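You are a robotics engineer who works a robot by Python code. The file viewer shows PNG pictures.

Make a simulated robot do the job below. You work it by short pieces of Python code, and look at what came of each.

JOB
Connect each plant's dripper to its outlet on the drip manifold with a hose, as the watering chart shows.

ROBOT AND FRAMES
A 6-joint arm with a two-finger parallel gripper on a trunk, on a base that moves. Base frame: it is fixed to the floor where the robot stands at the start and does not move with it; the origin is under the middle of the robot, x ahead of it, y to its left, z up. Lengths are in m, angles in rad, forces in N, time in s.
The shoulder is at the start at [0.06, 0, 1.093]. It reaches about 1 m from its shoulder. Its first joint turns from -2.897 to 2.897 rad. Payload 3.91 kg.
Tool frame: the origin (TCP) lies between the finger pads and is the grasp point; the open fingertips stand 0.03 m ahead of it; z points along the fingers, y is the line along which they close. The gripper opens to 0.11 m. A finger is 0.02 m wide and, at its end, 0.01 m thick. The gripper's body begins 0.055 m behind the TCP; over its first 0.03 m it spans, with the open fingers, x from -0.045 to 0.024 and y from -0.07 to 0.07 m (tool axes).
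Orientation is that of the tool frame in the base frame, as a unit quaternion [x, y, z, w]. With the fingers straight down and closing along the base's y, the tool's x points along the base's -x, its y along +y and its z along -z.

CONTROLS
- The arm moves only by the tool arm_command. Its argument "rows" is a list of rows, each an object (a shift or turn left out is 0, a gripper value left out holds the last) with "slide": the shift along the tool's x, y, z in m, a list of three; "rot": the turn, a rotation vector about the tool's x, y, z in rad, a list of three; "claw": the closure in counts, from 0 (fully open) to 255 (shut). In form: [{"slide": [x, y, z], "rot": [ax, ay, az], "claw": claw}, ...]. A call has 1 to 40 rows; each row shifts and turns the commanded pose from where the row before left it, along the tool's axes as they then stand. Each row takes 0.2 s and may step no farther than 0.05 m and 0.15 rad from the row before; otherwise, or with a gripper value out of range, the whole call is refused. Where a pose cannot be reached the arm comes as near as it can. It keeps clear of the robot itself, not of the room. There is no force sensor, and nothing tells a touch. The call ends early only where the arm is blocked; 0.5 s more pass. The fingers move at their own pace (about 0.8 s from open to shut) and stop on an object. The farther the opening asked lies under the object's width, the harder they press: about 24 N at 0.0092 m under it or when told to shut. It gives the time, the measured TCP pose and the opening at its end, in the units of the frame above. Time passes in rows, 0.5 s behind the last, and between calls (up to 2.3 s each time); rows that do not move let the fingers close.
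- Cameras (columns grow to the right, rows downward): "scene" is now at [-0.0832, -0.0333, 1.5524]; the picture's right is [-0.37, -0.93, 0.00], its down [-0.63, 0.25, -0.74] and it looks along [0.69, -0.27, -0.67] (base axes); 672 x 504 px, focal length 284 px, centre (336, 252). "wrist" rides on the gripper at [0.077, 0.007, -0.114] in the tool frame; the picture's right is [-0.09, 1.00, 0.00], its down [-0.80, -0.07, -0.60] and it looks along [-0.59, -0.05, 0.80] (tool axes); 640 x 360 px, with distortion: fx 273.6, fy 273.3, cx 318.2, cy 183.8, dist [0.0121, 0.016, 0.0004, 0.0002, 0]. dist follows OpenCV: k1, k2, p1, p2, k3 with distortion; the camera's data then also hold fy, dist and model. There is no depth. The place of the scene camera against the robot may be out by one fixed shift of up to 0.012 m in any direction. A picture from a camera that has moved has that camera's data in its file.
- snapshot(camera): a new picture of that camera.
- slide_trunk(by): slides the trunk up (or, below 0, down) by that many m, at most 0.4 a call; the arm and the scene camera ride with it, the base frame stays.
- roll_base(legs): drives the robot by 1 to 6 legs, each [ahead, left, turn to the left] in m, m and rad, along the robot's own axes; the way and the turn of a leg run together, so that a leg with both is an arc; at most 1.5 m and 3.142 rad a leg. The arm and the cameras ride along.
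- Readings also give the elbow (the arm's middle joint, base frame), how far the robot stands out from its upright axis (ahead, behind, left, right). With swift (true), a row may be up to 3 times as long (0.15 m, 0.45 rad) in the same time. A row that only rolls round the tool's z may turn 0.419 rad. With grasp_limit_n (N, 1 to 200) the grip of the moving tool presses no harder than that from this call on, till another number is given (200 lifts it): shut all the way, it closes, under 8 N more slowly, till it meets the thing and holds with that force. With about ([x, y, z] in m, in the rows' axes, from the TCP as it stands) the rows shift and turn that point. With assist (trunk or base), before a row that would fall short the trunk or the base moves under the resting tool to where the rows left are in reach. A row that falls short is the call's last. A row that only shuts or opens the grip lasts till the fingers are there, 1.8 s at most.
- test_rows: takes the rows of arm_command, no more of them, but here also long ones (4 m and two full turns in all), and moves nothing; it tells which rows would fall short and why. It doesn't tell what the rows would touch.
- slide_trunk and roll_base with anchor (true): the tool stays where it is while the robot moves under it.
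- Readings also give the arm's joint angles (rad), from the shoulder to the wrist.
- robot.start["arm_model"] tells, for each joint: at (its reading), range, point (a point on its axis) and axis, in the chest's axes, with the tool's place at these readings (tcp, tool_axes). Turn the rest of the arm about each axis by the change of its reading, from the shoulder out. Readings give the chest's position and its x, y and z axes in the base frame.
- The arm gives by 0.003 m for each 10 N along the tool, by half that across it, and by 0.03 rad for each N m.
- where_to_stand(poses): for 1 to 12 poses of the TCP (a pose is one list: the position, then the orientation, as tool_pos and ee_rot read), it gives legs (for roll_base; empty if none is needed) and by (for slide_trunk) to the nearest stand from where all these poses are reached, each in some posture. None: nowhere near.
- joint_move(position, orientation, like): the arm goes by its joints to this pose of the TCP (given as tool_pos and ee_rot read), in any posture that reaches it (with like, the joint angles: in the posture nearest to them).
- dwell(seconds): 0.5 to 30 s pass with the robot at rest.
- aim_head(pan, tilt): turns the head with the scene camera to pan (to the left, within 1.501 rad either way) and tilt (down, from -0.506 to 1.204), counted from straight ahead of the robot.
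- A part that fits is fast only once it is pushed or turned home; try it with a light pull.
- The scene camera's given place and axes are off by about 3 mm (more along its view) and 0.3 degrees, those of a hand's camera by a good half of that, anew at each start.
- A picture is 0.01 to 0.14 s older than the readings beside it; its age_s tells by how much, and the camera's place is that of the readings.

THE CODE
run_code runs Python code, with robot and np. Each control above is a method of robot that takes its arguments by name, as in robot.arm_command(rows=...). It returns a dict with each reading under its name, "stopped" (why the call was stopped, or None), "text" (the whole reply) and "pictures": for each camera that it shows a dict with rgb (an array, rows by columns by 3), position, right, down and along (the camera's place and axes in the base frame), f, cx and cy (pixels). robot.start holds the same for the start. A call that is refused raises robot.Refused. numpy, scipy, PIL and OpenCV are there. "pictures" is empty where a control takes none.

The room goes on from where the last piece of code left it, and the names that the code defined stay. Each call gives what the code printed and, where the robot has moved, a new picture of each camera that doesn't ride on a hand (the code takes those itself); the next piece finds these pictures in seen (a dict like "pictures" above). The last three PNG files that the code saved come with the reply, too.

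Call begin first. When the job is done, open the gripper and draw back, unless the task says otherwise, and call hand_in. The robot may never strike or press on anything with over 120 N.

Request:
begin()

```text
The code runs in /workdir/runs/start0.
time_s: 0.0
tool_pos: [0.4887, 0.1324, 1.1647]
ee_rot: [0.0, 1.0, 0.0, 0.001]
finger_gap: 0.11
joint angles: [-0.445, 0.368, 0.0, 1.464, -0.002, 1.307, 0.445]
elbow: [0.159, 0.0466, 1.5126]
trunk travel left (down, up): [-0.508, 0.032]
robot x, y, heading: [0.0004, 0.0061, 0.002]
stands out: [0.537, 0.28, 0.28, 0.28]
chest position: [0.0007, -0.0004, 1.0931]
chest axes: [[1.0, 0.0, -0.0007], [0.0, 1.0, -0.0005], [0.0007, 0.0005, 1.0]]
head pan, tilt: [-0.379, 0.74]
at 0 s; pictures: scene
```

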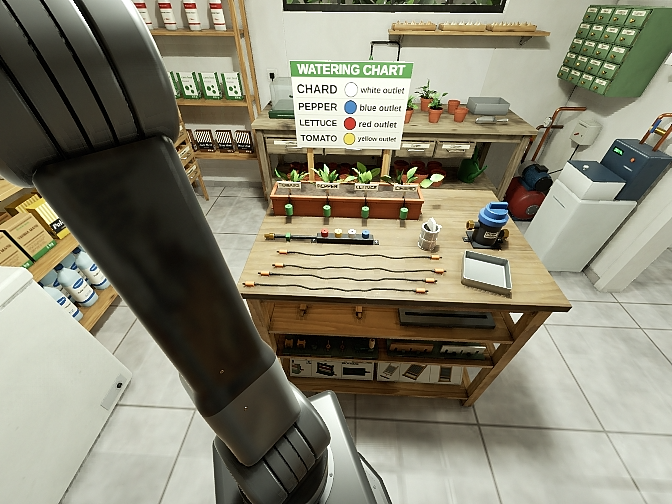

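```python
from PIL import Image
import cv2
s=robot.start
print({k:v for k,v in s.items() if k not in('pictures','text')})
p=s['pictures']['scene']
print({k:v for k,v in p.items() if k!='rgb'})
im=Image.fromarray(p['rgb'])
im.crop((230,150,530,320)).resize((1500,850),Image.LANCZOS).save('a.png')
r=robot.snapshot(camera='wrist')
print(r['text'])
w=r['pictures']['wrist']
print({k:v for k,v in w.items() if k!='rgb'})
Image.fromarray(w['rgb']).resize((1280,720),Image.LANCZOS).save('w.png')
```

```text
{'stopped': None, 'time_s': 0.0, 'tool_pos': [0.4887, 0.1324, 1.1647], 'ee_rot': [0.0, 1.0, 0.0, 0.001], 'finger_gap': 0.11, 'joint angles': [-0.445, 0.368, 0.0, 1.464, -0.002, 1.307, 0.445], 'elbow': [0.159, 0.0466, 1.5126], 'trunk travel left (down, up)': [-0.508, 0.032], 'robot x, y, heading': [0.0004, 0.0061, 0.002], 'stands out': [0.537, 0.28, 0.28, 0.28], 'chest position': [0.0007, -0.0004, 1.0931], 'chest axes': [[1.0, 0.0, -0.0007], [0.0, 1.0, -0.0005], [0.0007, 0.0005, 1.0]], 'head pan, tilt': [-0.379, 0.74], 'arm_model': {'at': [-0.44454, 0.36879, 0.0, 1.46503, -0.00087, 1.30638, 0.44593], 'range': [[-2.86234, 2.86234], [-1.46608, 2.05949], [0.0, 0.0], [0.03491, 2.6529], [-2.86234, 2.86234], [-2.00713, 2.00713], [-3.00197, 3.00197]], 'point': [[0.0593, -0.0004, -0.1798], [0.0592, -0.0005, 0.0002], [0.1011, 0.0194, 0.1205], [0.1567, 0.0459, 0.4194], [0.2455, 0.0882, 0.3412], [0.487, 0.1311, 0.2778], [0.4871, 0.1311, 0.2078]], 'axis': [[0.0007, 0.0005, -1.0], [-0.43, 0.9028, 0.0001], [0.0, 0.0, 0.0], [-0.43, 0.9028, 0.0001], [0.872, 0.4153, -0.2592], [-0.4302, 0.9027, -0.0008], [0.0023, 0.0002, -1.0]], 'slides': [False, False, False, False, False, False, False], 'tcp': [0.4874, 0.1311, 0.0728], 'tool_axes': [[-1.0, 0.0011, -0.0023], [0.0011, 1.0, 0.0002], [0.0023, 0.0002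, -1.0]]}}
{'position': array([-0.0832, -0.0333,  1.5524]), 'right': array([-3.695e-01, -9.292e-01,  7.000e-04]), 'down': array([-0.6266,  0.2486, -0.7386]), 'along': array([ 0.6862, -0.2734, -0.6741]), 'f': 284.0, 'cx': 336.0, 'cy': 252.0, 'age_s': 0.047}
taken
{'position': array([0.4123, 0.1388, 1.2785]), 'right': array([ 8.94e-02,  9.96e-01, -6.00e-04]), 'down': array([ 0.7997, -0.0715,  0.5962]), 'along': array([ 0.5938, -0.0538, -0.8029]), 'f': 273.6, 'cx': 318.2, 'cy': 183.8, 'fy': 273.3, 'dist': array([0.0121, 0.016 , 0.0004, 0.0002, 0.    ]), 'model': 'radial', 'age_s': 0.02}
at 0 s; pictures: a.png, w.png
```

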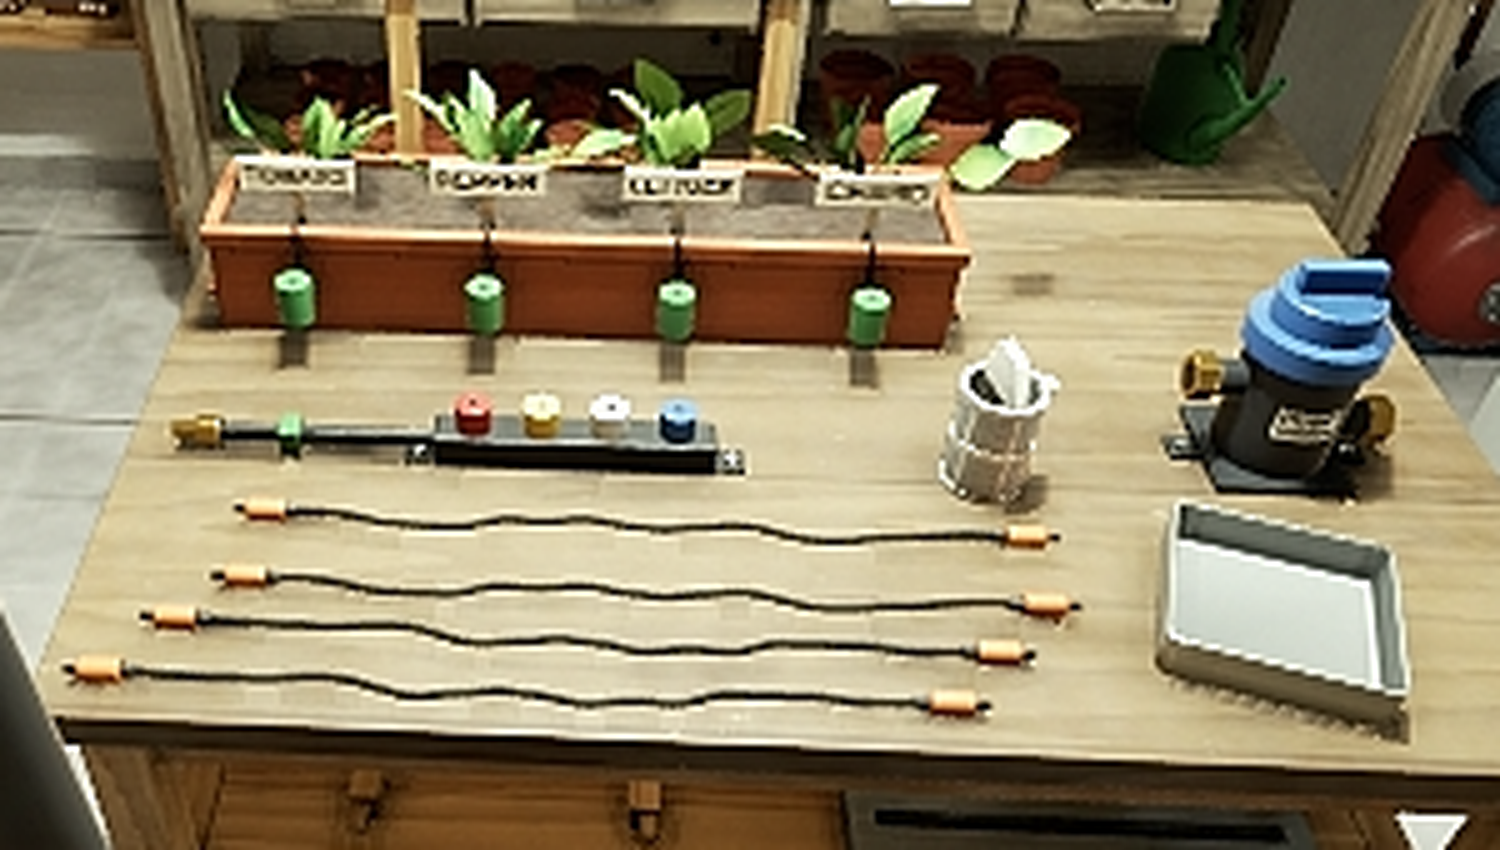

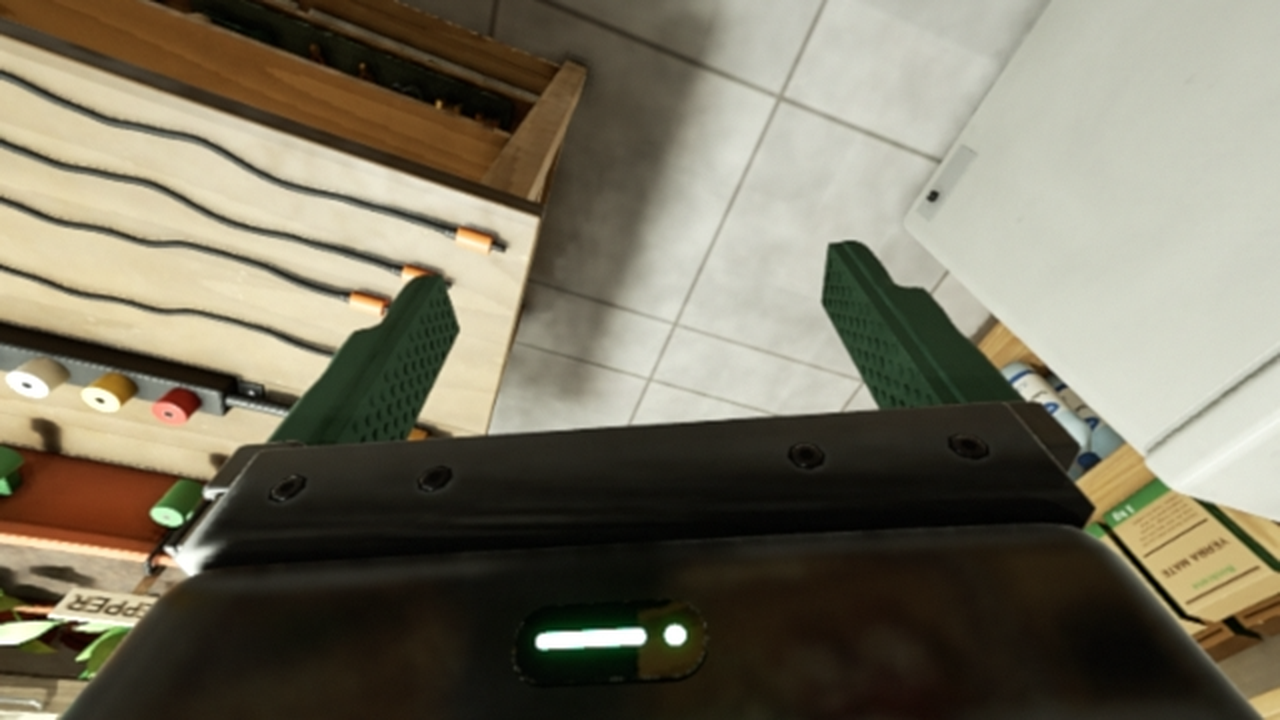

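```python
from scipy.spatial.transform import Rotation as Rot
np.set_printoptions(precision=4,suppress=True,linewidth=150)
def ray(c,u,v):
    if 'dist' in c and c['dist'] is not None:
        K=np.array([[c['f'],0,c['cx']],[0,c.get('fy',c['f']),c['cy']],[0,0,1.]])
        x,y=cv2.undistortPoints(np.array([[[u,v]]],float),K,np.array(c['dist'],float))[0,0]
    else:
        x,y=(u-c['cx'])/c['f'],(v-c['cy'])/c['f']
    d=np.array(c['along'])+x*np.array(c['right'])+y*np.array(c['down'])
    return np.array(c['position'],float),d/np.linalg.norm(d)
def proj(c,P):
    P=np.atleast_2d(P)-np.array(c['position'])
    X=np.stack([P@np.array(c['right']),P@np.array(c['down']),P@np.array(c['along'])],1)
    K=np.array([[c['f'],0,c['cx']],[0,c.get('fy',c['f']),c['cy']],[0,0,1.]])
    d=np.array(c['dist'],float) if 'dist' in c else np.zeros(5)
    return cv2.projectPoints(X,np.zeros(3),np.zeros(3),K,d)[0][:,0].squeeze()
def tri(obs):
    A=np.zeros((3,3));b=np.zeros(3)
    for c,u,v in obs:
        o,d=ray(c,u,v);M=np.eye(3)-np.outer(d,d);A+=M;b+=M@o
    P=np.linalg.solve(A,b)
    return P,[np.round(proj(c,P)-[u,v],1).tolist() for c,u,v in obs]
def onz(c,u,v,z):
    o,d=ray(c,u,v);return o+d*(z-o[2])/d[2]
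S=lambda x,y:(230+x/5-.5,150+y/5-.5)
print(tri([(p,*S(98,668)),(w,475/2,240/2)]))
print(tri([(p,*S(245,576)),(w,368/2,302/2)]))
print('red',tri([(p,*S(473,402)),(w,171/2,412/2)]))
print('white',tri([(p,*S(610,405)),(w,27/2,383/2)]))
print('drip',tri([(p,*S(294,278)),(w,168/2,516/2)]))
print('corner',tri([(p,*S(36,714)),(w,541/2,212/2)]))
```

```text
(array([ 0.5738, -0.0007,  0.8755]), [[0.4, -0.6], [1.0, -1.0]])
(array([ 0.6207, -0.1053,  0.875 ]), [[0.2, -0.5], [0.6, -0.8]])
red (array([ 0.6968, -0.297 ,  0.9107]), [[-0.0, 0.1], [-0.1, 0.3]])
white (array([ 0.6552, -0.3882,  0.9118]), [[-0.0, 0.2], [-0.2, 0.4]])
drip (array([ 0.6637, -0.1718,  1.063 ]), [[0.1, 1.4], [-1.7, 3.8]])
corner (array([0.5671, 0.0463, 0.8531]), [[-0.5, 0.5], [-1.1, 0.9]])
at 0 s; pictures: none, as the robot has not moved
```

```python
zt=0.868
for n,q in dict(FL=S(36,714),FR=(571,306),BR=S(1312,203),BL=S(200,260),h1L=S(262,509),h1R=S(1028,537),h2L=S(245,576),h2R=S(1047,605),h3L=S(175,618),h3R=S(1003,653),h4L=S(98,668),h4R=S(955,703),plL=S(220,325),plR=S(945,347),cup=S(985,480),tray=S(1165,660),mL=S(418,455),mR=S(732,462)).items():
    print(n,onz(p,*q,zt))
print('drip',tri([(p,*S(484,283)),(w,168/2,516/2)]))
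for q in [S(294,278),S(484,283),S(676,290),S(871,297)]:
    print([onz(p,*q,z) for z in (0.93,0.95)])
```

```text
FL [0.5549 0.0429 0.868 ]
FR [ 0.1365 -0.8699  0.868 ]
BR [ 0.7443 -1.1514  0.868 ]
BL [ 1.0313 -0.1594  0.868 ]
h1L [ 0.6884 -0.132   0.868 ]
h1R [ 0.4615 -0.6247  0.868 ]
h2L [ 0.6261 -0.1051  0.868 ]
h2R [ 0.4017 -0.5963  0.868 ]
h3L [ 0.6045 -0.053   0.868 ]
h3R [ 0.3766 -0.5434  0.868 ]
h4L [0.579  0.0013 0.868 ]
h4R [ 0.3526 -0.4906  0.868 ]
plL [ 0.9258 -0.154   0.868 ]
plR [ 0.6758 -0.6996  0.868 ]
cup [ 0.5239 -0.6325  0.868 ]
tray [ 0.3331 -0.6365  0.868 ]
mL [ 0.7044 -0.2548  0.868 ]
mR [ 0.6105 -0.4695  0.868 ]
drip (array([ 0.8019, -0.3451,  0.9373]), [[0.0, 0.3], [-0.3, 0.7]])
[array([ 0.8767, -0.2118,  0.93  ]), array([ 0.8459, -0.2061,  0.95  ])]
[array([ 0.8145, -0.3495,  0.93  ]), array([ 0.7856, -0.3393,  0.95  ])]
[array([ 0.7496, -0.4862,  0.93  ]), array([ 0.7229, -0.4716,  0.95  ])]
[array([ 0.6847, -0.6233,  0.93  ]), array([ 0.6601, -0.6044,  0.95  ])]
at 0 s; pictures: none, as the robot has not moved
```

```python
TH=-0.43
RT=Rot.from_euler('z',TH).as_matrix()   # table->base
def T2B(P): return RT@np.array(P,float)
def B2T(P): return RT.T@np.array(P,float)
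def ori(psi,t):
    psi,t=np.radians(psi),np.radians(t)
    h=np.array([np.cos(psi),np.sin(psi),0]);Z=np.array([0,0,1.])
    return np.stack([-np.cos(t)*h-np.sin(t)*Z,np.array([-np.sin(psi),np.cos(psi),0]),np.sin(t)*h-np.cos(t)*Z],1)
st={'r':robot.start}
def cur():
    r=st['r'];return B2T(r['tool_pos']),RT.T@Rot.from_quat(r['ee_rot']).as_matrix()
def psit(R):
    psi=np.arctan2(-R[0,1],R[1,1]);h=np.array([np.cos(psi),np.sin(psi),0])
    return np.degrees([psi,np.arctan2(R[:,2]@h,-R[2,2]),np.arcsin(R[2,1])])
def mkrows(P0,R0,way,ds=0.03,dr=0.10):
    rows=[]
    for P1,R1 in way:
        P1=np.array(P1,float)
        rv=Rot.from_matrix(R0.T@R1).as_rotvec()
        n=max(1,int(np.ceil(np.linalg.norm(P1-P0)/ds)),int(np.ceil(np.linalg.norm(rv)/dr)))
        for i in range(n):
            Ri=R0@Rot.from_rotvec(rv*i/n).as_matrix()
            rows.append({'slide':(Ri.T@(P1-P0)/n).tolist(),'rot':(rv/n).tolist()})
        P0,R0=P1,R1
    return rows
st['cmd']=cur()
def show(r=None):
    r=r or st['r'];P,R=cur()
    print('t',r['time_s'],'P',P,'psi,t,roll',psit(R).round(1),'gap',r['finger_gap'],'q',r['joint angles'],'chest z',r['chest position'][2],'stop',r['stopped'])
def go(way,ds=0.03,dr=0.10,quiet=False,**kw):
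    rows=mkrows(*st['cmd'],way,ds,dr)
    for i in range(0,len(rows),40):
        r=robot.arm_command(rows=rows[i:i+40],**kw);st['r']=r
        if r['stopped']:
            print('STOPPED',r['text']);st['cmd']=cur();show();return r
    st['cmd']=(np.array(way[-1][0],float),way[-1][1])
    if not quiet: show()
    return r
def test(way,ds=0.03,dr=0.10):
    rows=mkrows(*st['cmd'],way,0.2,0.4)
    return robot.test_rows(rows=rows)['text']
def camT(c):
    c=dict(c)
    for k in('position','right','down','along'): c[k]=B2T(c[k])
    return c
shots={}
def snap(name,cam='wrist',save=True,scale=2):
    r=robot.snapshot(camera=cam);c=camT(r['pictures'][cam]);c['tool']=cur();c['cmd']=st['cmd'];c['q']=st['r']['joint angles'];shots[name]=c
    if save:
        im=Image.fromarray(c['rgb']);im.resize((im.width*scale,im.height*scale),Image.BICUBIC).save(name+'.png')
    return c
def crop(c,u,v,hw,hh,sc,name=None):
    im=Image.fromarray(c['rgb']).crop((int(u-hw),int(v-hh),int(u+hw),int(v+hh)));im=im.resize((im.width*sc,im.height*sc),Image.BICUBIC)
    if name: im.save(name)
    return im
show()
way=[((0.76,-0.05,1.10),ori(0,0))]
print(test(way))
r=go(way);print(r['text'])
snap('v1');
```

```text
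t 0.0 P [0.389  0.3241 1.1647] psi,t,roll [24.6  0.1  0. ] gap 0.11 q [-0.445, 0.368, 0.0, 1.464, -0.002, 1.307, 0.445] chest z 1.0931 stop None
every row is in reach
t 4.8 P [ 0.761  -0.052   1.1009] psi,t,roll [-0.2 -0.   0.2] gap 0.11 q [0.447, 1.035, 0.0, 0.529, 0.002, 1.576, -0.014] chest z 1.0941 stop None
time_s: 4.8
tool_pos: [0.67, -0.3645, 1.1009]
ee_rot: [0.215, 0.977, 0.002, 0.0]
finger_gap: 0.11
joint angles: [0.447, 1.035, 0.0, 0.529, 0.002, 1.576, -0.014]
elbow: [0.3705, -0.1489, 1.3549]
joints allow a turn about the tool's z of: [2.967, -2.967]
trunk travel left (down, up): [-0.508, 0.032]
robot x, y, heading: [0.0004, 0.0061, 0.002]
stands out: [0.74, 0.28, 0.28, 0.432]
chest position: [0.0017, -0.0001, 1.0941]
chest axes: [[1.0, 0.0, -0.0017], [0.0, 1.0, 0.0011], [0.0017, -0.0011, 1.0]]
head pan, tilt: [-0.379, 0.74]
at 5 s; pictures: scene, v1.png
```

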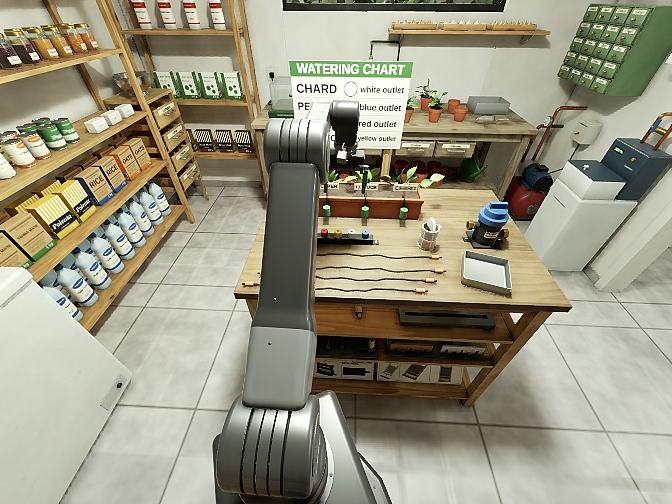

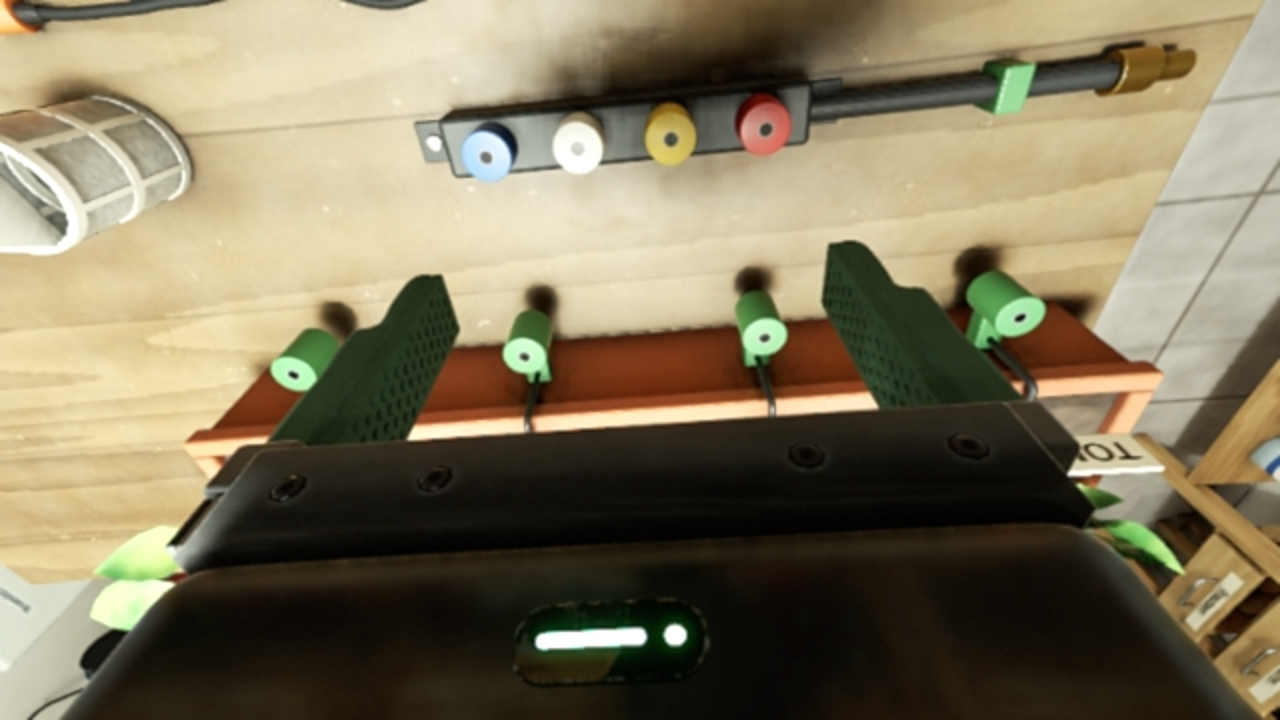

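```python
go([((0.72,-0.05,1.15),ori(0,0))])
r=robot.slide_trunk(by=-0.12);st['r']=r;st['cmd']=cur();show()
way=[((0.76,-0.05,1.0),ori(0,20))]
print(test(way));go(way);snap('v2')
way=[((0.72,-0.05,0.99),ori(0,45))]
print(test(way));go(way);snap('v3');
```

```text
t 5.8 P [ 0.7206 -0.0482  1.1506] psi,t,roll [-0.2  0.1  0.1] gap 0.11 q [0.443, 0.89, 0.0, 0.668, 0.002, 1.58, -0.012] chest z 1.0941 stop None
t 7.7 P [ 0.7202 -0.0497  1.0303] psi,t,roll [-0.2 -0.   0.2] gap 0.11 q [0.443, 0.89, 0.0, 0.665, 0.002, 1.583, -0.012] chest z 0.9704 stop None
every row is in reach
t 9.1 P [ 0.7595 -0.05    0.9988] psi,t,roll [ 0.3 20.  -0.3] gap 0.11 q [0.445, 0.836, 0.0, 0.888, 0.003, 1.066, -0.023] chest z 0.9704 stop None
every row is in reach
t 10.4 P [ 0.7191 -0.0499  0.9896] psi,t,roll [ 0.2 44.9 -0.2] gap 0.11 q [0.449, 0.651, 0.0, 1.386, 0.038, 0.319, -0.056] chest z 0.9705 stop None
at 10 s; pictures: scene, v2.png, v3.png
```

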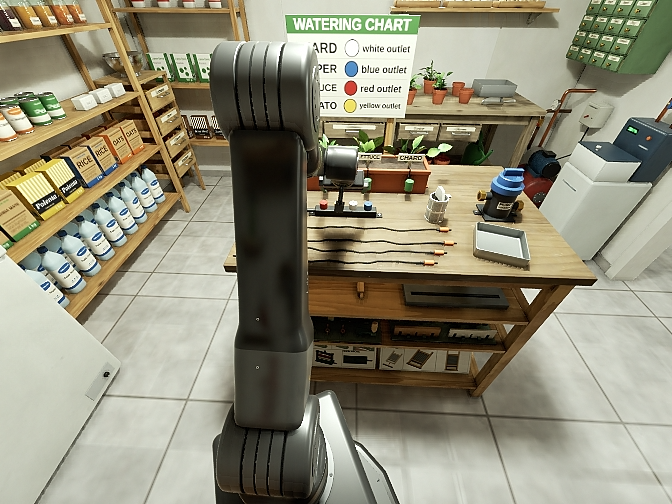

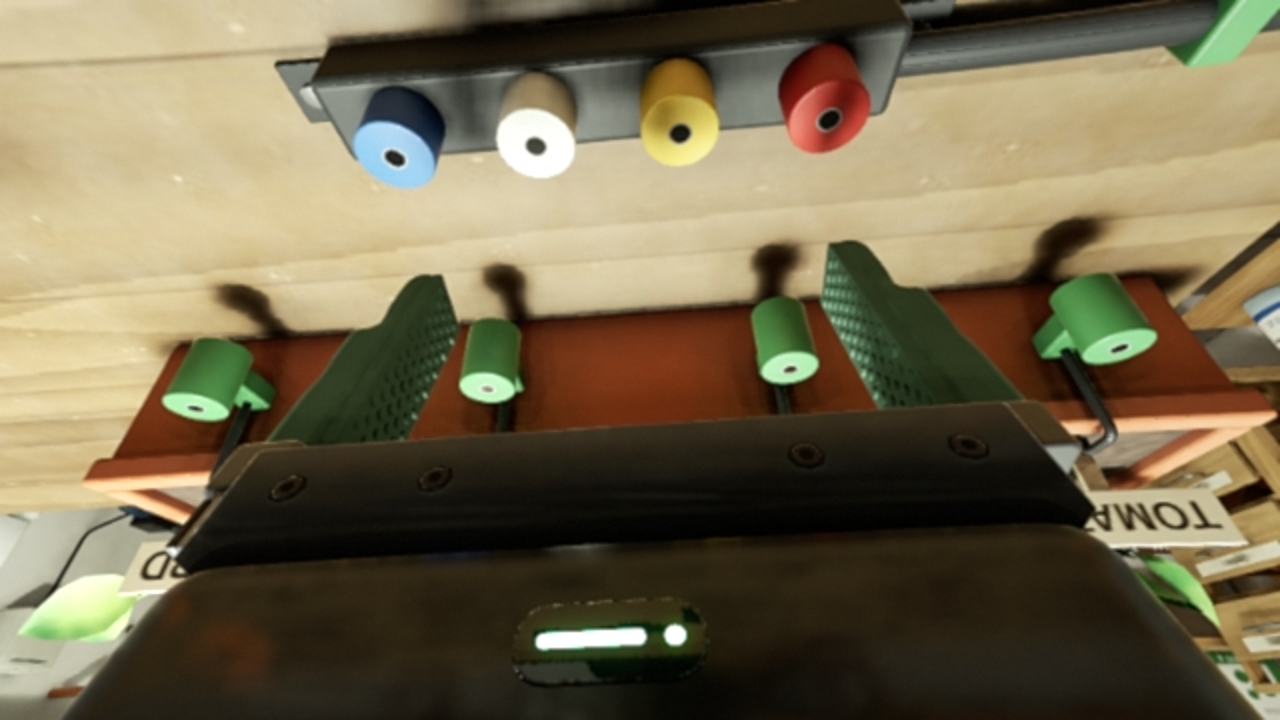

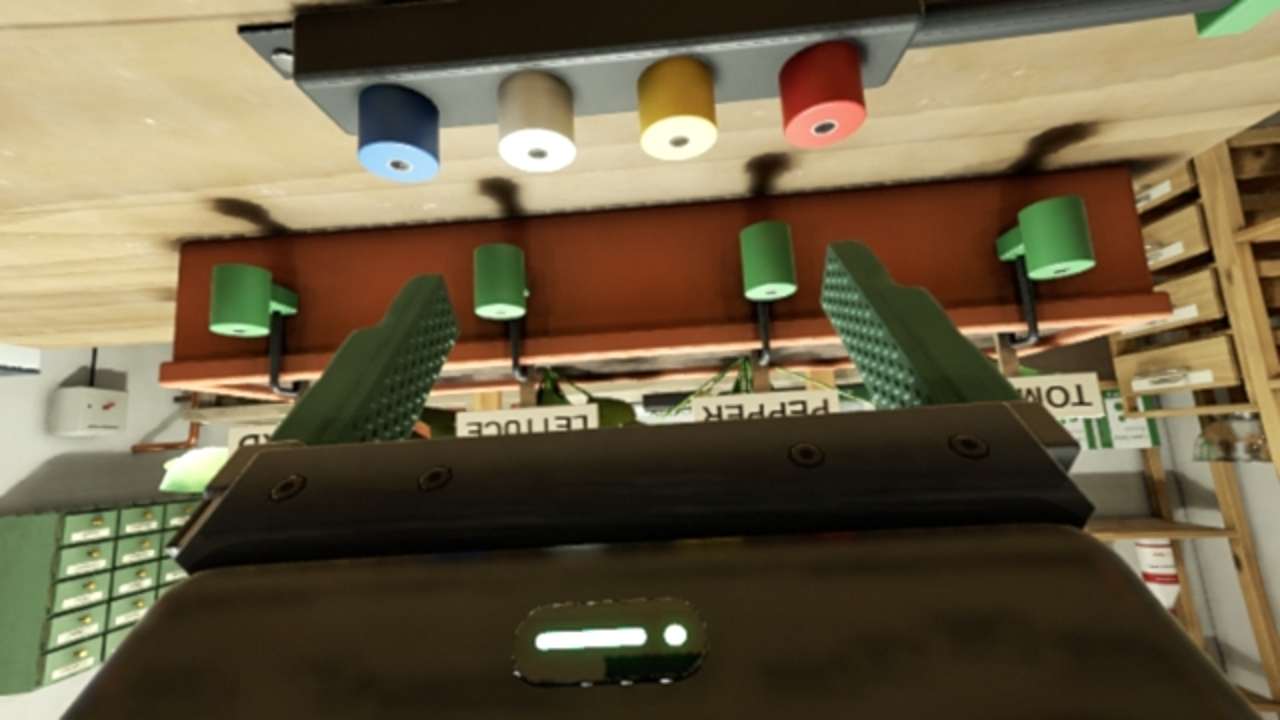

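```python
def W(x,y): return ((x+.5)/2-.5,(y+.5)/2-.5)
obs={'blue':[(486,157),(395,157),(400,165)],'white':[(577,148),(535.5,146),(538,153)],'yellow':[(671,139),(680,133),(679,141)],'red':[(766,129.5),(829,119),(825,127)],
'chard':[(293,375),(194,408),(239,331)],'lettuce':[(524,356),(487,389),(500,312)],'pepper':[(764,337),(789,369),(770,293)],'tomato':[(1020,317),(1119,348),(1061,271)]}
H={}
for k,v in obs.items():
    P,e=tri([(shots[n],*W(*q)) for n,q in zip(('v1','v2','v3'),v)]);H[k]=P;print(k,P,e)
for n in ('v1','v2','v3'):
    c=shots[n];P,R=c['tool'];print(R.T@(c['position']-P),R.T@c['along'],R.T@c['right'])
```

```text
blue [ 0.7603 -0.1322  0.9108] [[1.2, 0.1], [-2.4, 0.6], [0.3, -0.6]]
white [ 0.7599 -0.0828  0.9111] [[1.3, 0.1], [-2.1, 0.3], [0.1, -0.2]]
yellow [ 0.7594 -0.0332  0.9116] [[0.9, -0.2], [-1.7, 0.4], [0.2, -0.1]]
red [0.7591 0.0161 0.9116] [[0.9, -0.3], [-1.5, 0.4], [-0.1, 0.1]]
chard [ 0.8757 -0.2821  0.9353] [[0.6, -0.0], [-1.7, 0.7], [0.6, -0.6]]
lettuce [ 0.8739 -0.132   0.9358] [[0.9, 0.0], [-1.7, 0.4], [0.4, -0.3]]
pepper [0.8718 0.0159 0.9368] [[0.6, -0.3], [-1.2, 0.5], [0.2, -0.2]]
tomato [0.8708 0.1633 0.937 ] [[0.5, -0.3], [-0.8, 0.5], [-0.0, -0.2]]
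[ 0.0772  0.0072 -0.1141] [-0.5927 -0.0553  0.8037] [-0.0863  0.9963  0.0049]
[ 0.0768  0.0078 -0.1132] [-0.5916 -0.0512  0.8046] [-0.0875  0.9962 -0.001 ]
[ 0.0773  0.0068 -0.1154] [-0.5935 -0.0535  0.8031] [-0.0877  0.9961  0.0015]
at 10 s; pictures: none, as the robot has not moved
```

```python
way=[((0.68,0.0,1.05),ori(0,0)),((0.64,0.12,1.05),ori(-90,-10)),((0.63,0.15,1.0),ori(-90,-45))]
print(test(way));go(way);snap('f1')
way=[((0.68,0.15,0.94),ori(-90,-45))]
print(test(way));go(way);snap('f2');
```

```text
every row is in reach
t 17.8 P [0.6304 0.1502 0.9993] psi,t,roll [-90.  -44.8  -0.2] gap 0.11 q [0.386, 0.721, 0.0, 1.096, 0.801, 1.367, 1.428] chest z 0.9705 stop None
every row is in reach
t 18.8 P [0.6776 0.1488 0.9362] psi,t,roll [-89.9 -44.9  -0.2] gap 0.11 q [0.391, 0.894, 0.0, 0.97, 0.808, 1.339, 1.389] chest z 0.971 stop None
at 19 s; pictures: scene, f1.png, f2.png
```

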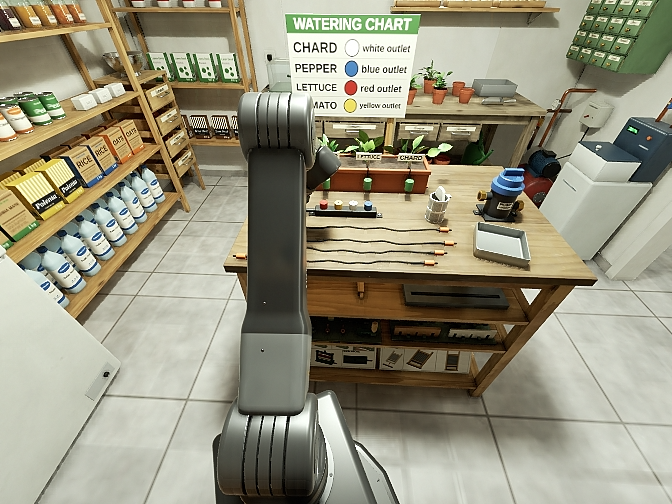

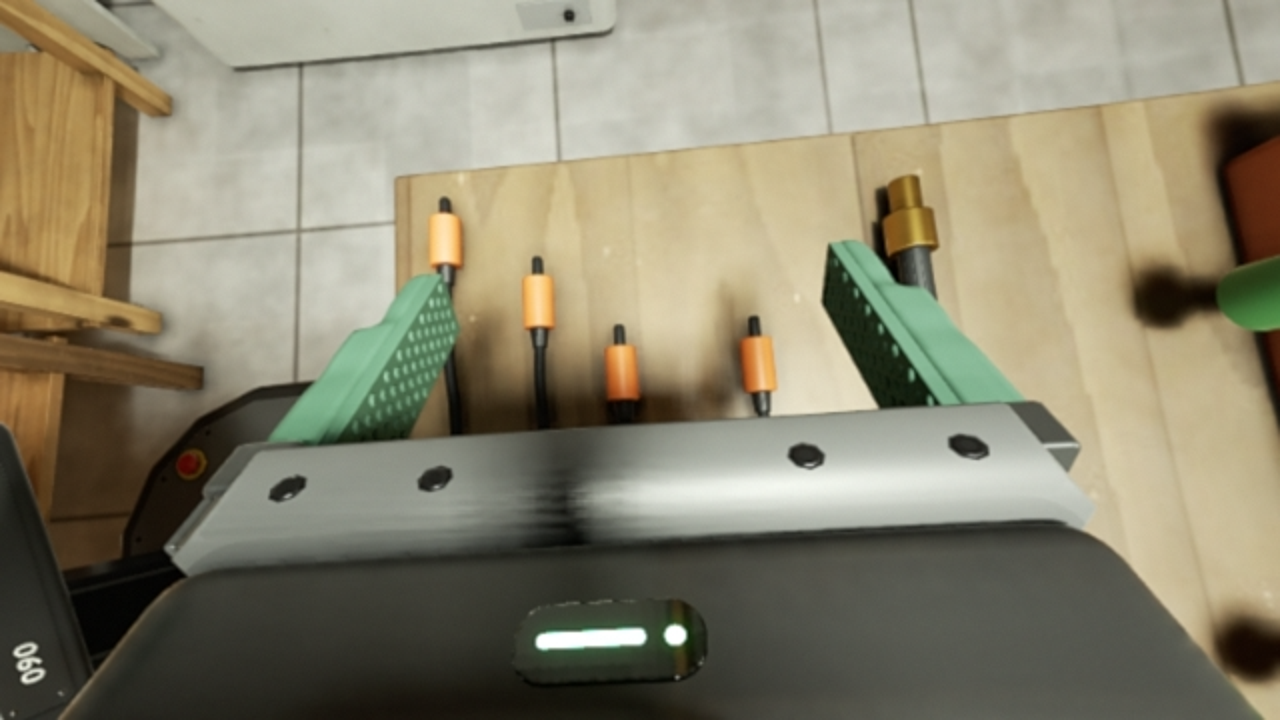

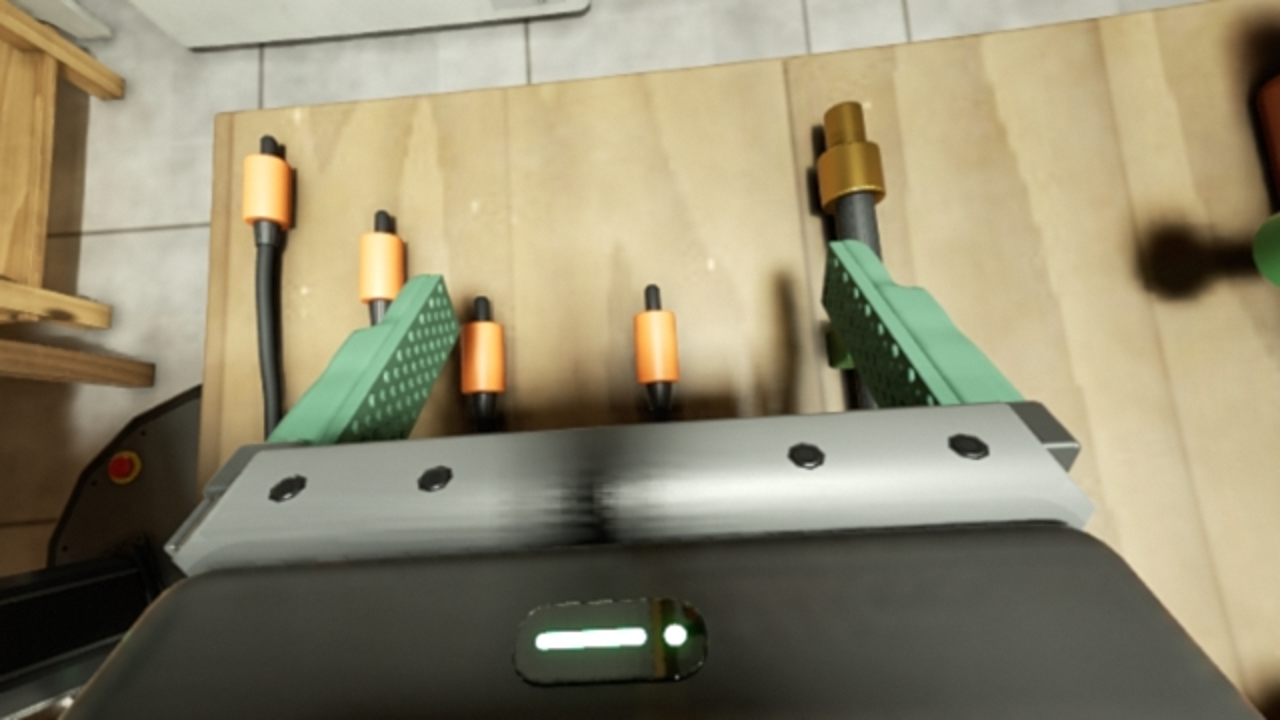

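```python
r=robot.dwell(seconds=1.0);st['r']=r;show()
c=snap('f2b',save=False);print(c['position'],shots['f2']['position'])
r=robot.dwell(seconds=1.0);st['r']=r;show()
go([((0.63,0.17,0.94),ori(-90,-45))]);snap('f3')
r=robot.dwell(seconds=1.0);st['r']=r;show()
go([((0.68,0.17,0.94),ori(-90,-15))]);snap('f4')
r=robot.dwell(seconds=1.0);st['r']=r;show()
```

```text
t 19.8 P [0.6775 0.1488 0.9362] psi,t,roll [-90.  -44.8  -0.2] gap 0.11 q [0.391, 0.892, 0.0, 0.972, 0.808, 1.337, 1.389] chest z 0.971 stop None
[0.6854 0.1227 1.072 ] [0.6856 0.1227 1.072 ]
t 20.8 P [0.6775 0.1488 0.9362] psi,t,roll [-90.  -44.8  -0.2] gap 0.11 q [0.391, 0.892, 0.0, 0.972, 0.808, 1.337, 1.389] chest z 0.971 stop None
t 21.6 P [0.6296 0.1692 0.936 ] psi,t,roll [-90.  -44.7  -0.1] gap 0.11 q [0.353, 0.798, 0.0, 1.152, 0.833, 1.25, 1.351] chest z 0.9709 stop None
t 22.6 P [0.6297 0.1691 0.9361] psi,t,roll [-90.1 -44.8  -0.2] gap 0.11 q [0.353, 0.799, 0.0, 1.15, 0.831, 1.253, 1.351] chest z 0.971 stop None
t 24.2 P [0.6781 0.1691 0.9387] psi,t,roll [-89.7 -14.8  -0. ] gap 0.11 q [0.183, 0.857, 0.0, 0.962, 0.26, 1.269, 1.744] chest z 0.971 stop None
t 25.2 P [0.6781 0.1689 0.9386] psi,t,roll [-89.8 -14.7   0.1] gap 0.11 q [0.183, 0.857, 0.0, 0.962, 0.262, 1.267, 1.742] chest z 0.971 stop None
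at 25 s; pictures: scene, f3.png, f4.png
```

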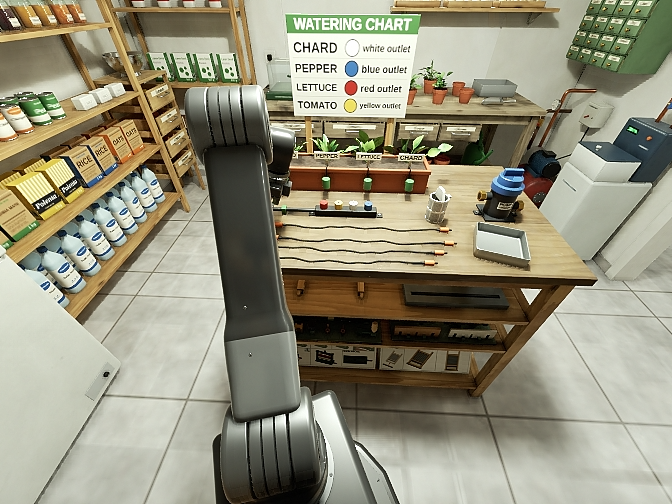

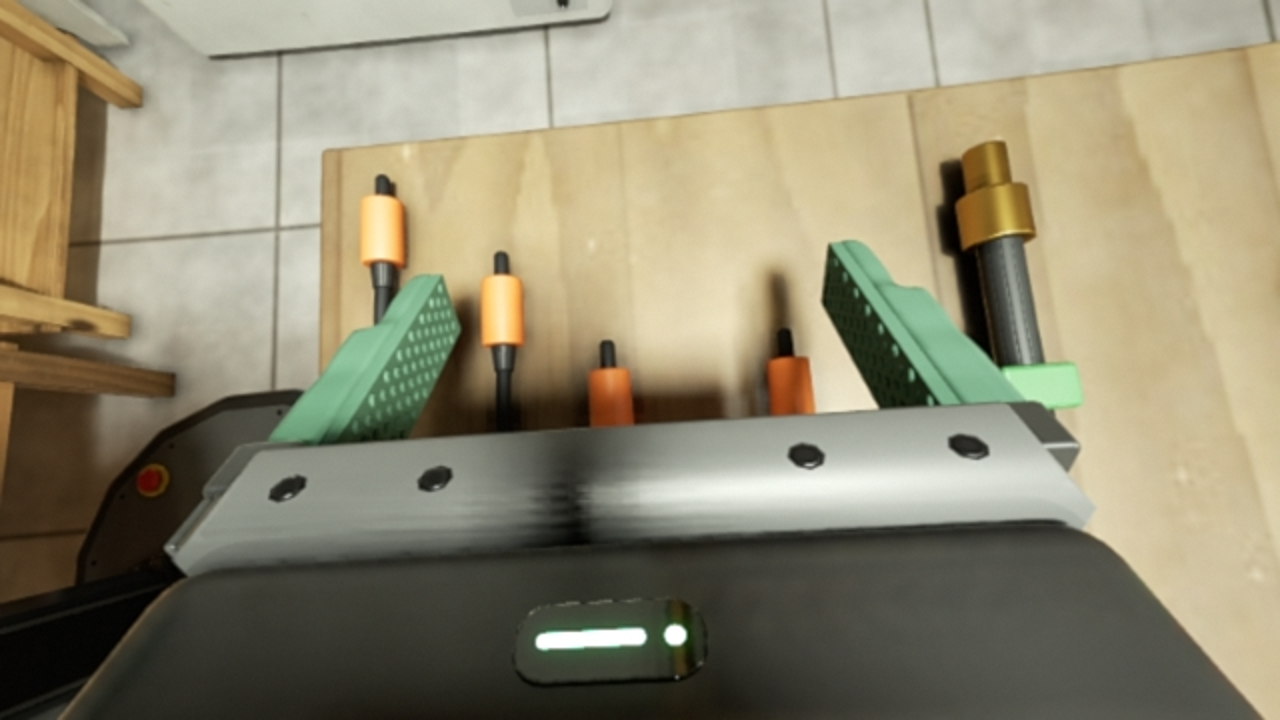

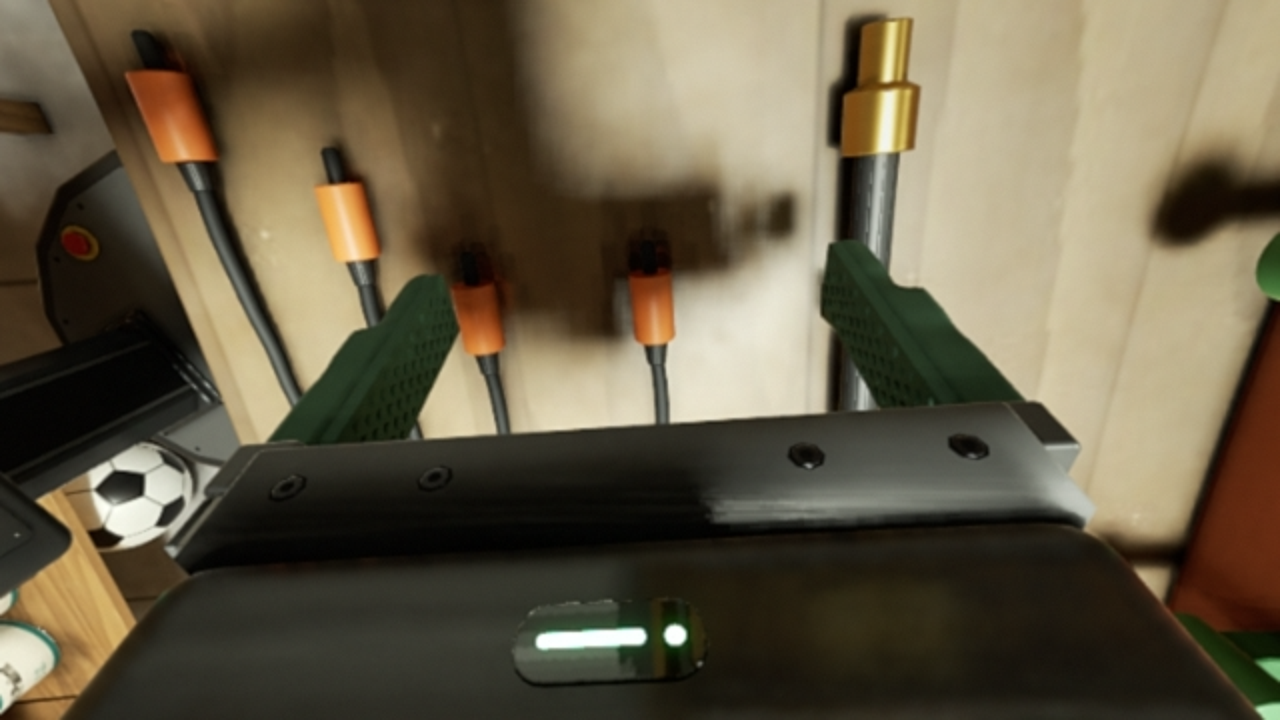

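```python
def TT(d): return tri([(shots[n],*W(*q)) for n,q in d.items()])
print('speck1',TT({'f1':(798,297),'f2':(711,264)}))
print('speck2',TT({'f2':(476,208),'f3':(592,245),'f4':(437,130)}))
print('speck3',TT({'f2':(304,291),'f4':(264,234)}))
print('tip1',TT({'f1':(753,316),'f2':(652,284),'f3':(783,328)}))
print('tip3',TT({'f1':(537,256),'f2':(382,210),'f3':(501,251),'f4':(330,147)}))
def orange(c):
    hsv=cv2.cvtColor(c['rgb'],cv2.COLOR_RGB2HSV).astype(int)
    a=c['rgb'].astype(float)
    return (a[...,0]-a[...,1]>0.2*a[...,0])&(a[...,0]>90)&(hsv[...,0]<18)&(hsv[...,0]>4)
print('sl1',TT({'f1':(758,364),'f2':(656.5,346.5),'f4':(653,308)}))
print('sl2',TT({'f1':(622,372),'f2':(483,357),'f4':(479,319)}))
print('sl3',TT({'f1':(539,301),'f2':(382,267),'f3':(502,311),'f4':(347,222)}))
print('sl4',TT({'f1':(445,239),'f2':(267,188),'f3':(382,229),'f4':(172,116)}))
crop(shots['f2'],328,175,40,40,12,'a.png');
```

```text
speck1 (array([0.7069, 0.1968, 0.8497]), [[0.2, -0.5], [-0.2, 0.6]])
speck2 (array([0.6092, 0.2283, 0.8556]), [[-0.5, 0.0], [0.8, 0.5], [-0.5, -0.6]])
speck3 (array([0.5365, 0.197 , 0.8576]), [[0.0, 0.0], [-0.0, 0.0]])
tip1 (array([0.6816, 0.1869, 0.8586]), [[0.6, -1.1], [-0.5, 1.2], [-0.3, 0.2]])
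tip3 (array([0.5729, 0.2258, 0.8641]), [[1.2, -0.3], [-0.4, 1.1], [0.2, 0.5], [-2.1, -1.3]])
sl1 (array([0.6814, 0.16  , 0.8663]), [[1.6, -0.3], [-1.1, 1.1], [-1.0, -0.7]])
sl2 (array([0.6141, 0.1609, 0.8663]), [[1.3, -0.2], [-0.9, 1.1], [-1.0, -0.8]])
sl3 (array([0.5734, 0.2007, 0.8663]), [[1.1, -0.2], [-1.3, 1.1], [0.4, 0.2], [-1.0, -1.2]])
sl4 (array([0.5248, 0.2386, 0.8658]), [[1.4, -0.3], [-1.1, 1.2], [-0.0, 0.5], [-1.8, -1.6]])
at 25 s; pictures: a.png
```

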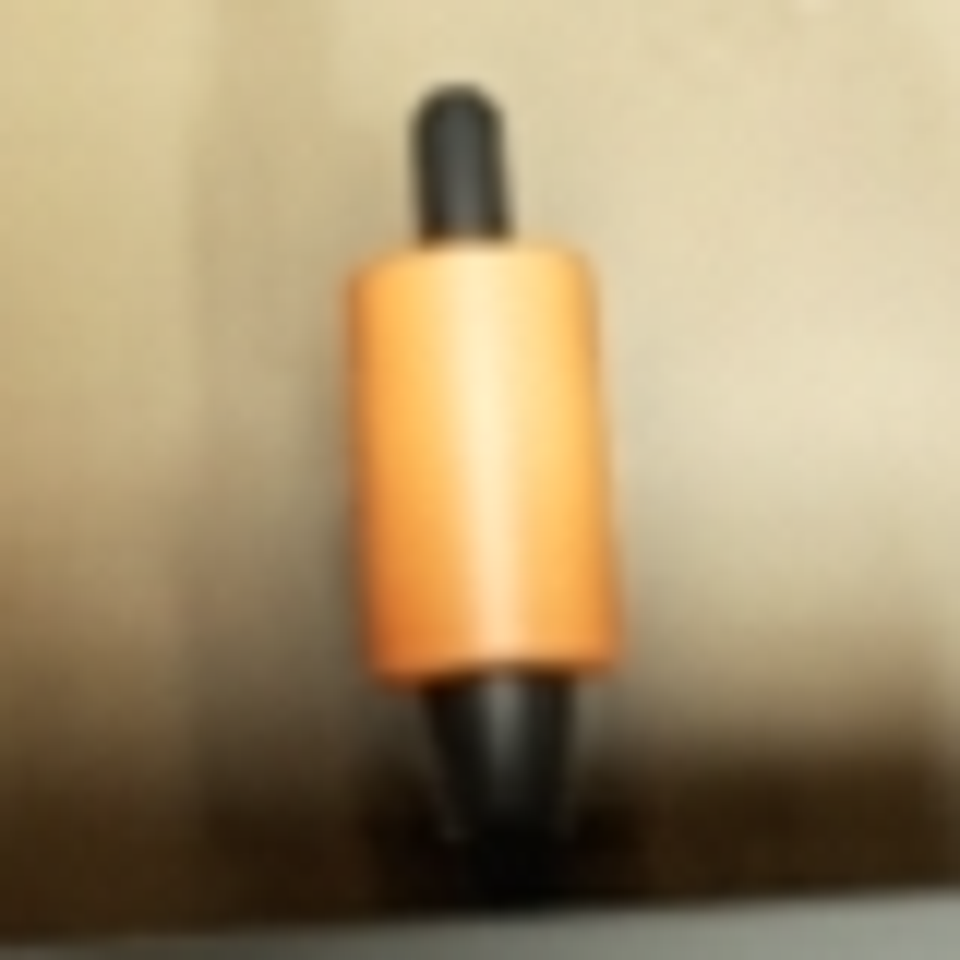

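```python
go([((0.68,0.12,1.02),ori(-90,-15))],quiet=True)
views=[((0.76,-0.08,1.0),-80,-25),((0.76,-0.08,0.98),-60,30),((0.77,-0.06,0.99),0,-15),((0.76,-0.04,1.0),80,-25),((0.76,-0.04,0.98),60,30),((0.77,-0.06,0.97),10,45),
       ((0.84,-0.21,1.02),20,10),((0.84,-0.21,1.0),-10,35),((0.84,-0.06,1.02),0,15),((0.84,0.09,1.02),-20,10),((0.84,0.09,1.0),10,35)]
for i,(P,a,t) in enumerate(views):
    way=[(P,ori(a,t))]
    tx=test(way)
    if 'every row' not in tx: print(i,tx);continue
    r=go(way)
    if r['stopped']: break
    st['r']=robot.dwell(seconds=0.5)
    snap('c%d'%i,save=False)
ims=[Image.fromarray(shots['c%d'%i]['rgb'][:240]) for i in range(len(views)) if 'c%d'%i in shots]
M=Image.new('RGB',(640*3,240*4))
for i,im in enumerate(ims): M.paste(im,(640*(i%3),240*(i//3)))
M.save('a.png')
```

```text
t 28.4 P [ 0.7585 -0.0804  1.0009] psi,t,roll [-79.8 -24.9  -0.1] gap 0.11 q [0.609, 1.148, 0.0, 0.222, 0.429, 1.902, 1.328] chest z 0.9717 stop None
t 31.5 P [ 0.7588 -0.0811  0.9806] psi,t,roll [-59.5  30.1  -0.1] gap 0.11 q [0.368, 0.906, 0.0, 0.948, -0.531, 1.094, 1.3] chest z 0.9715 stop None
2 would fall short: row 4 (row 4: joint 3, 5 at its end (1 is at the shoulder); short by 0.003 m and 0.105 rad; the last pose is in reach with the trunk moved by 0.05 m; with assist the robot looks for a place from which the rows are in reach)
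t 37.7 P [ 0.759  -0.0409  0.999 ] psi,t,roll [ 80.2 -25.2   0.1] gap 0.11 q [0.319, 1.077, 0.0, 0.52, -0.421, 1.665, -1.302] chest z 0.9715 stop None
t 40.8 P [ 0.7594 -0.0433  0.9789] psi,t,roll [60.1 29.9 -0.1] gap 0.11 q [0.576, 0.932, 0.0, 0.721, 0.497, 1.312, -1.281] chest z 0.9715 stop None
t 43.7 P [ 0.7673 -0.0618  0.9699] psi,t,roll [10.4 44.8 -0.2] gap 0.11 q [0.518, 0.78, 0.0, 1.147, 0.407, 0.483, -0.559] chest z 0.9715 stop None
6 would fall short: row 2 (row 2: joint 3 at its end (1 is at the shoulder); short by 0.028 m and 0.105 rad; no clear posture reaches the last pose from here; it does with the base 0.071 m ahead and -0.071 to the left; it does with the tool turned by [-0.401, -0.332, -0.07] rad about the base axes; with assist the robot looks for a place from which the rows are in reach)
t 45.8 P [ 0.8389 -0.209   0.9982] psi,t,roll [-10.1  34.8  -0.1] gap 0.11 q [0.646, 1.019, 0.0, 0.604, 0.026, 0.909, -0.051] chest z 0.9713 stop None
t 47.9 P [ 0.8403 -0.0595  1.0181] psi,t,roll [ 0.2 14.8 -0.4] gap 0.11 q [0.456, 1.134, 0.0, 0.244, 0.002, 1.501, -0.03] chest z 0.9713 stop None
t 49.8 P [0.838  0.0812 1.0199] psi,t,roll [-19.   10.5   0.1] gap 0.11 q [0.251, 1.227, 0.0, 0.058, -0.091, 1.695, 0.492] chest z 0.972 stop None
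t 52.0 P [0.8378 0.0825 0.9992] psi,t,roll [10.9 35.2 -0.5] gap 0.11 q [0.276, 0.925, 0.0, 0.792, 0.019, 0.808, -0.047] chest z 0.972 stop None
at 53 s; pictures: scene, a.png
```

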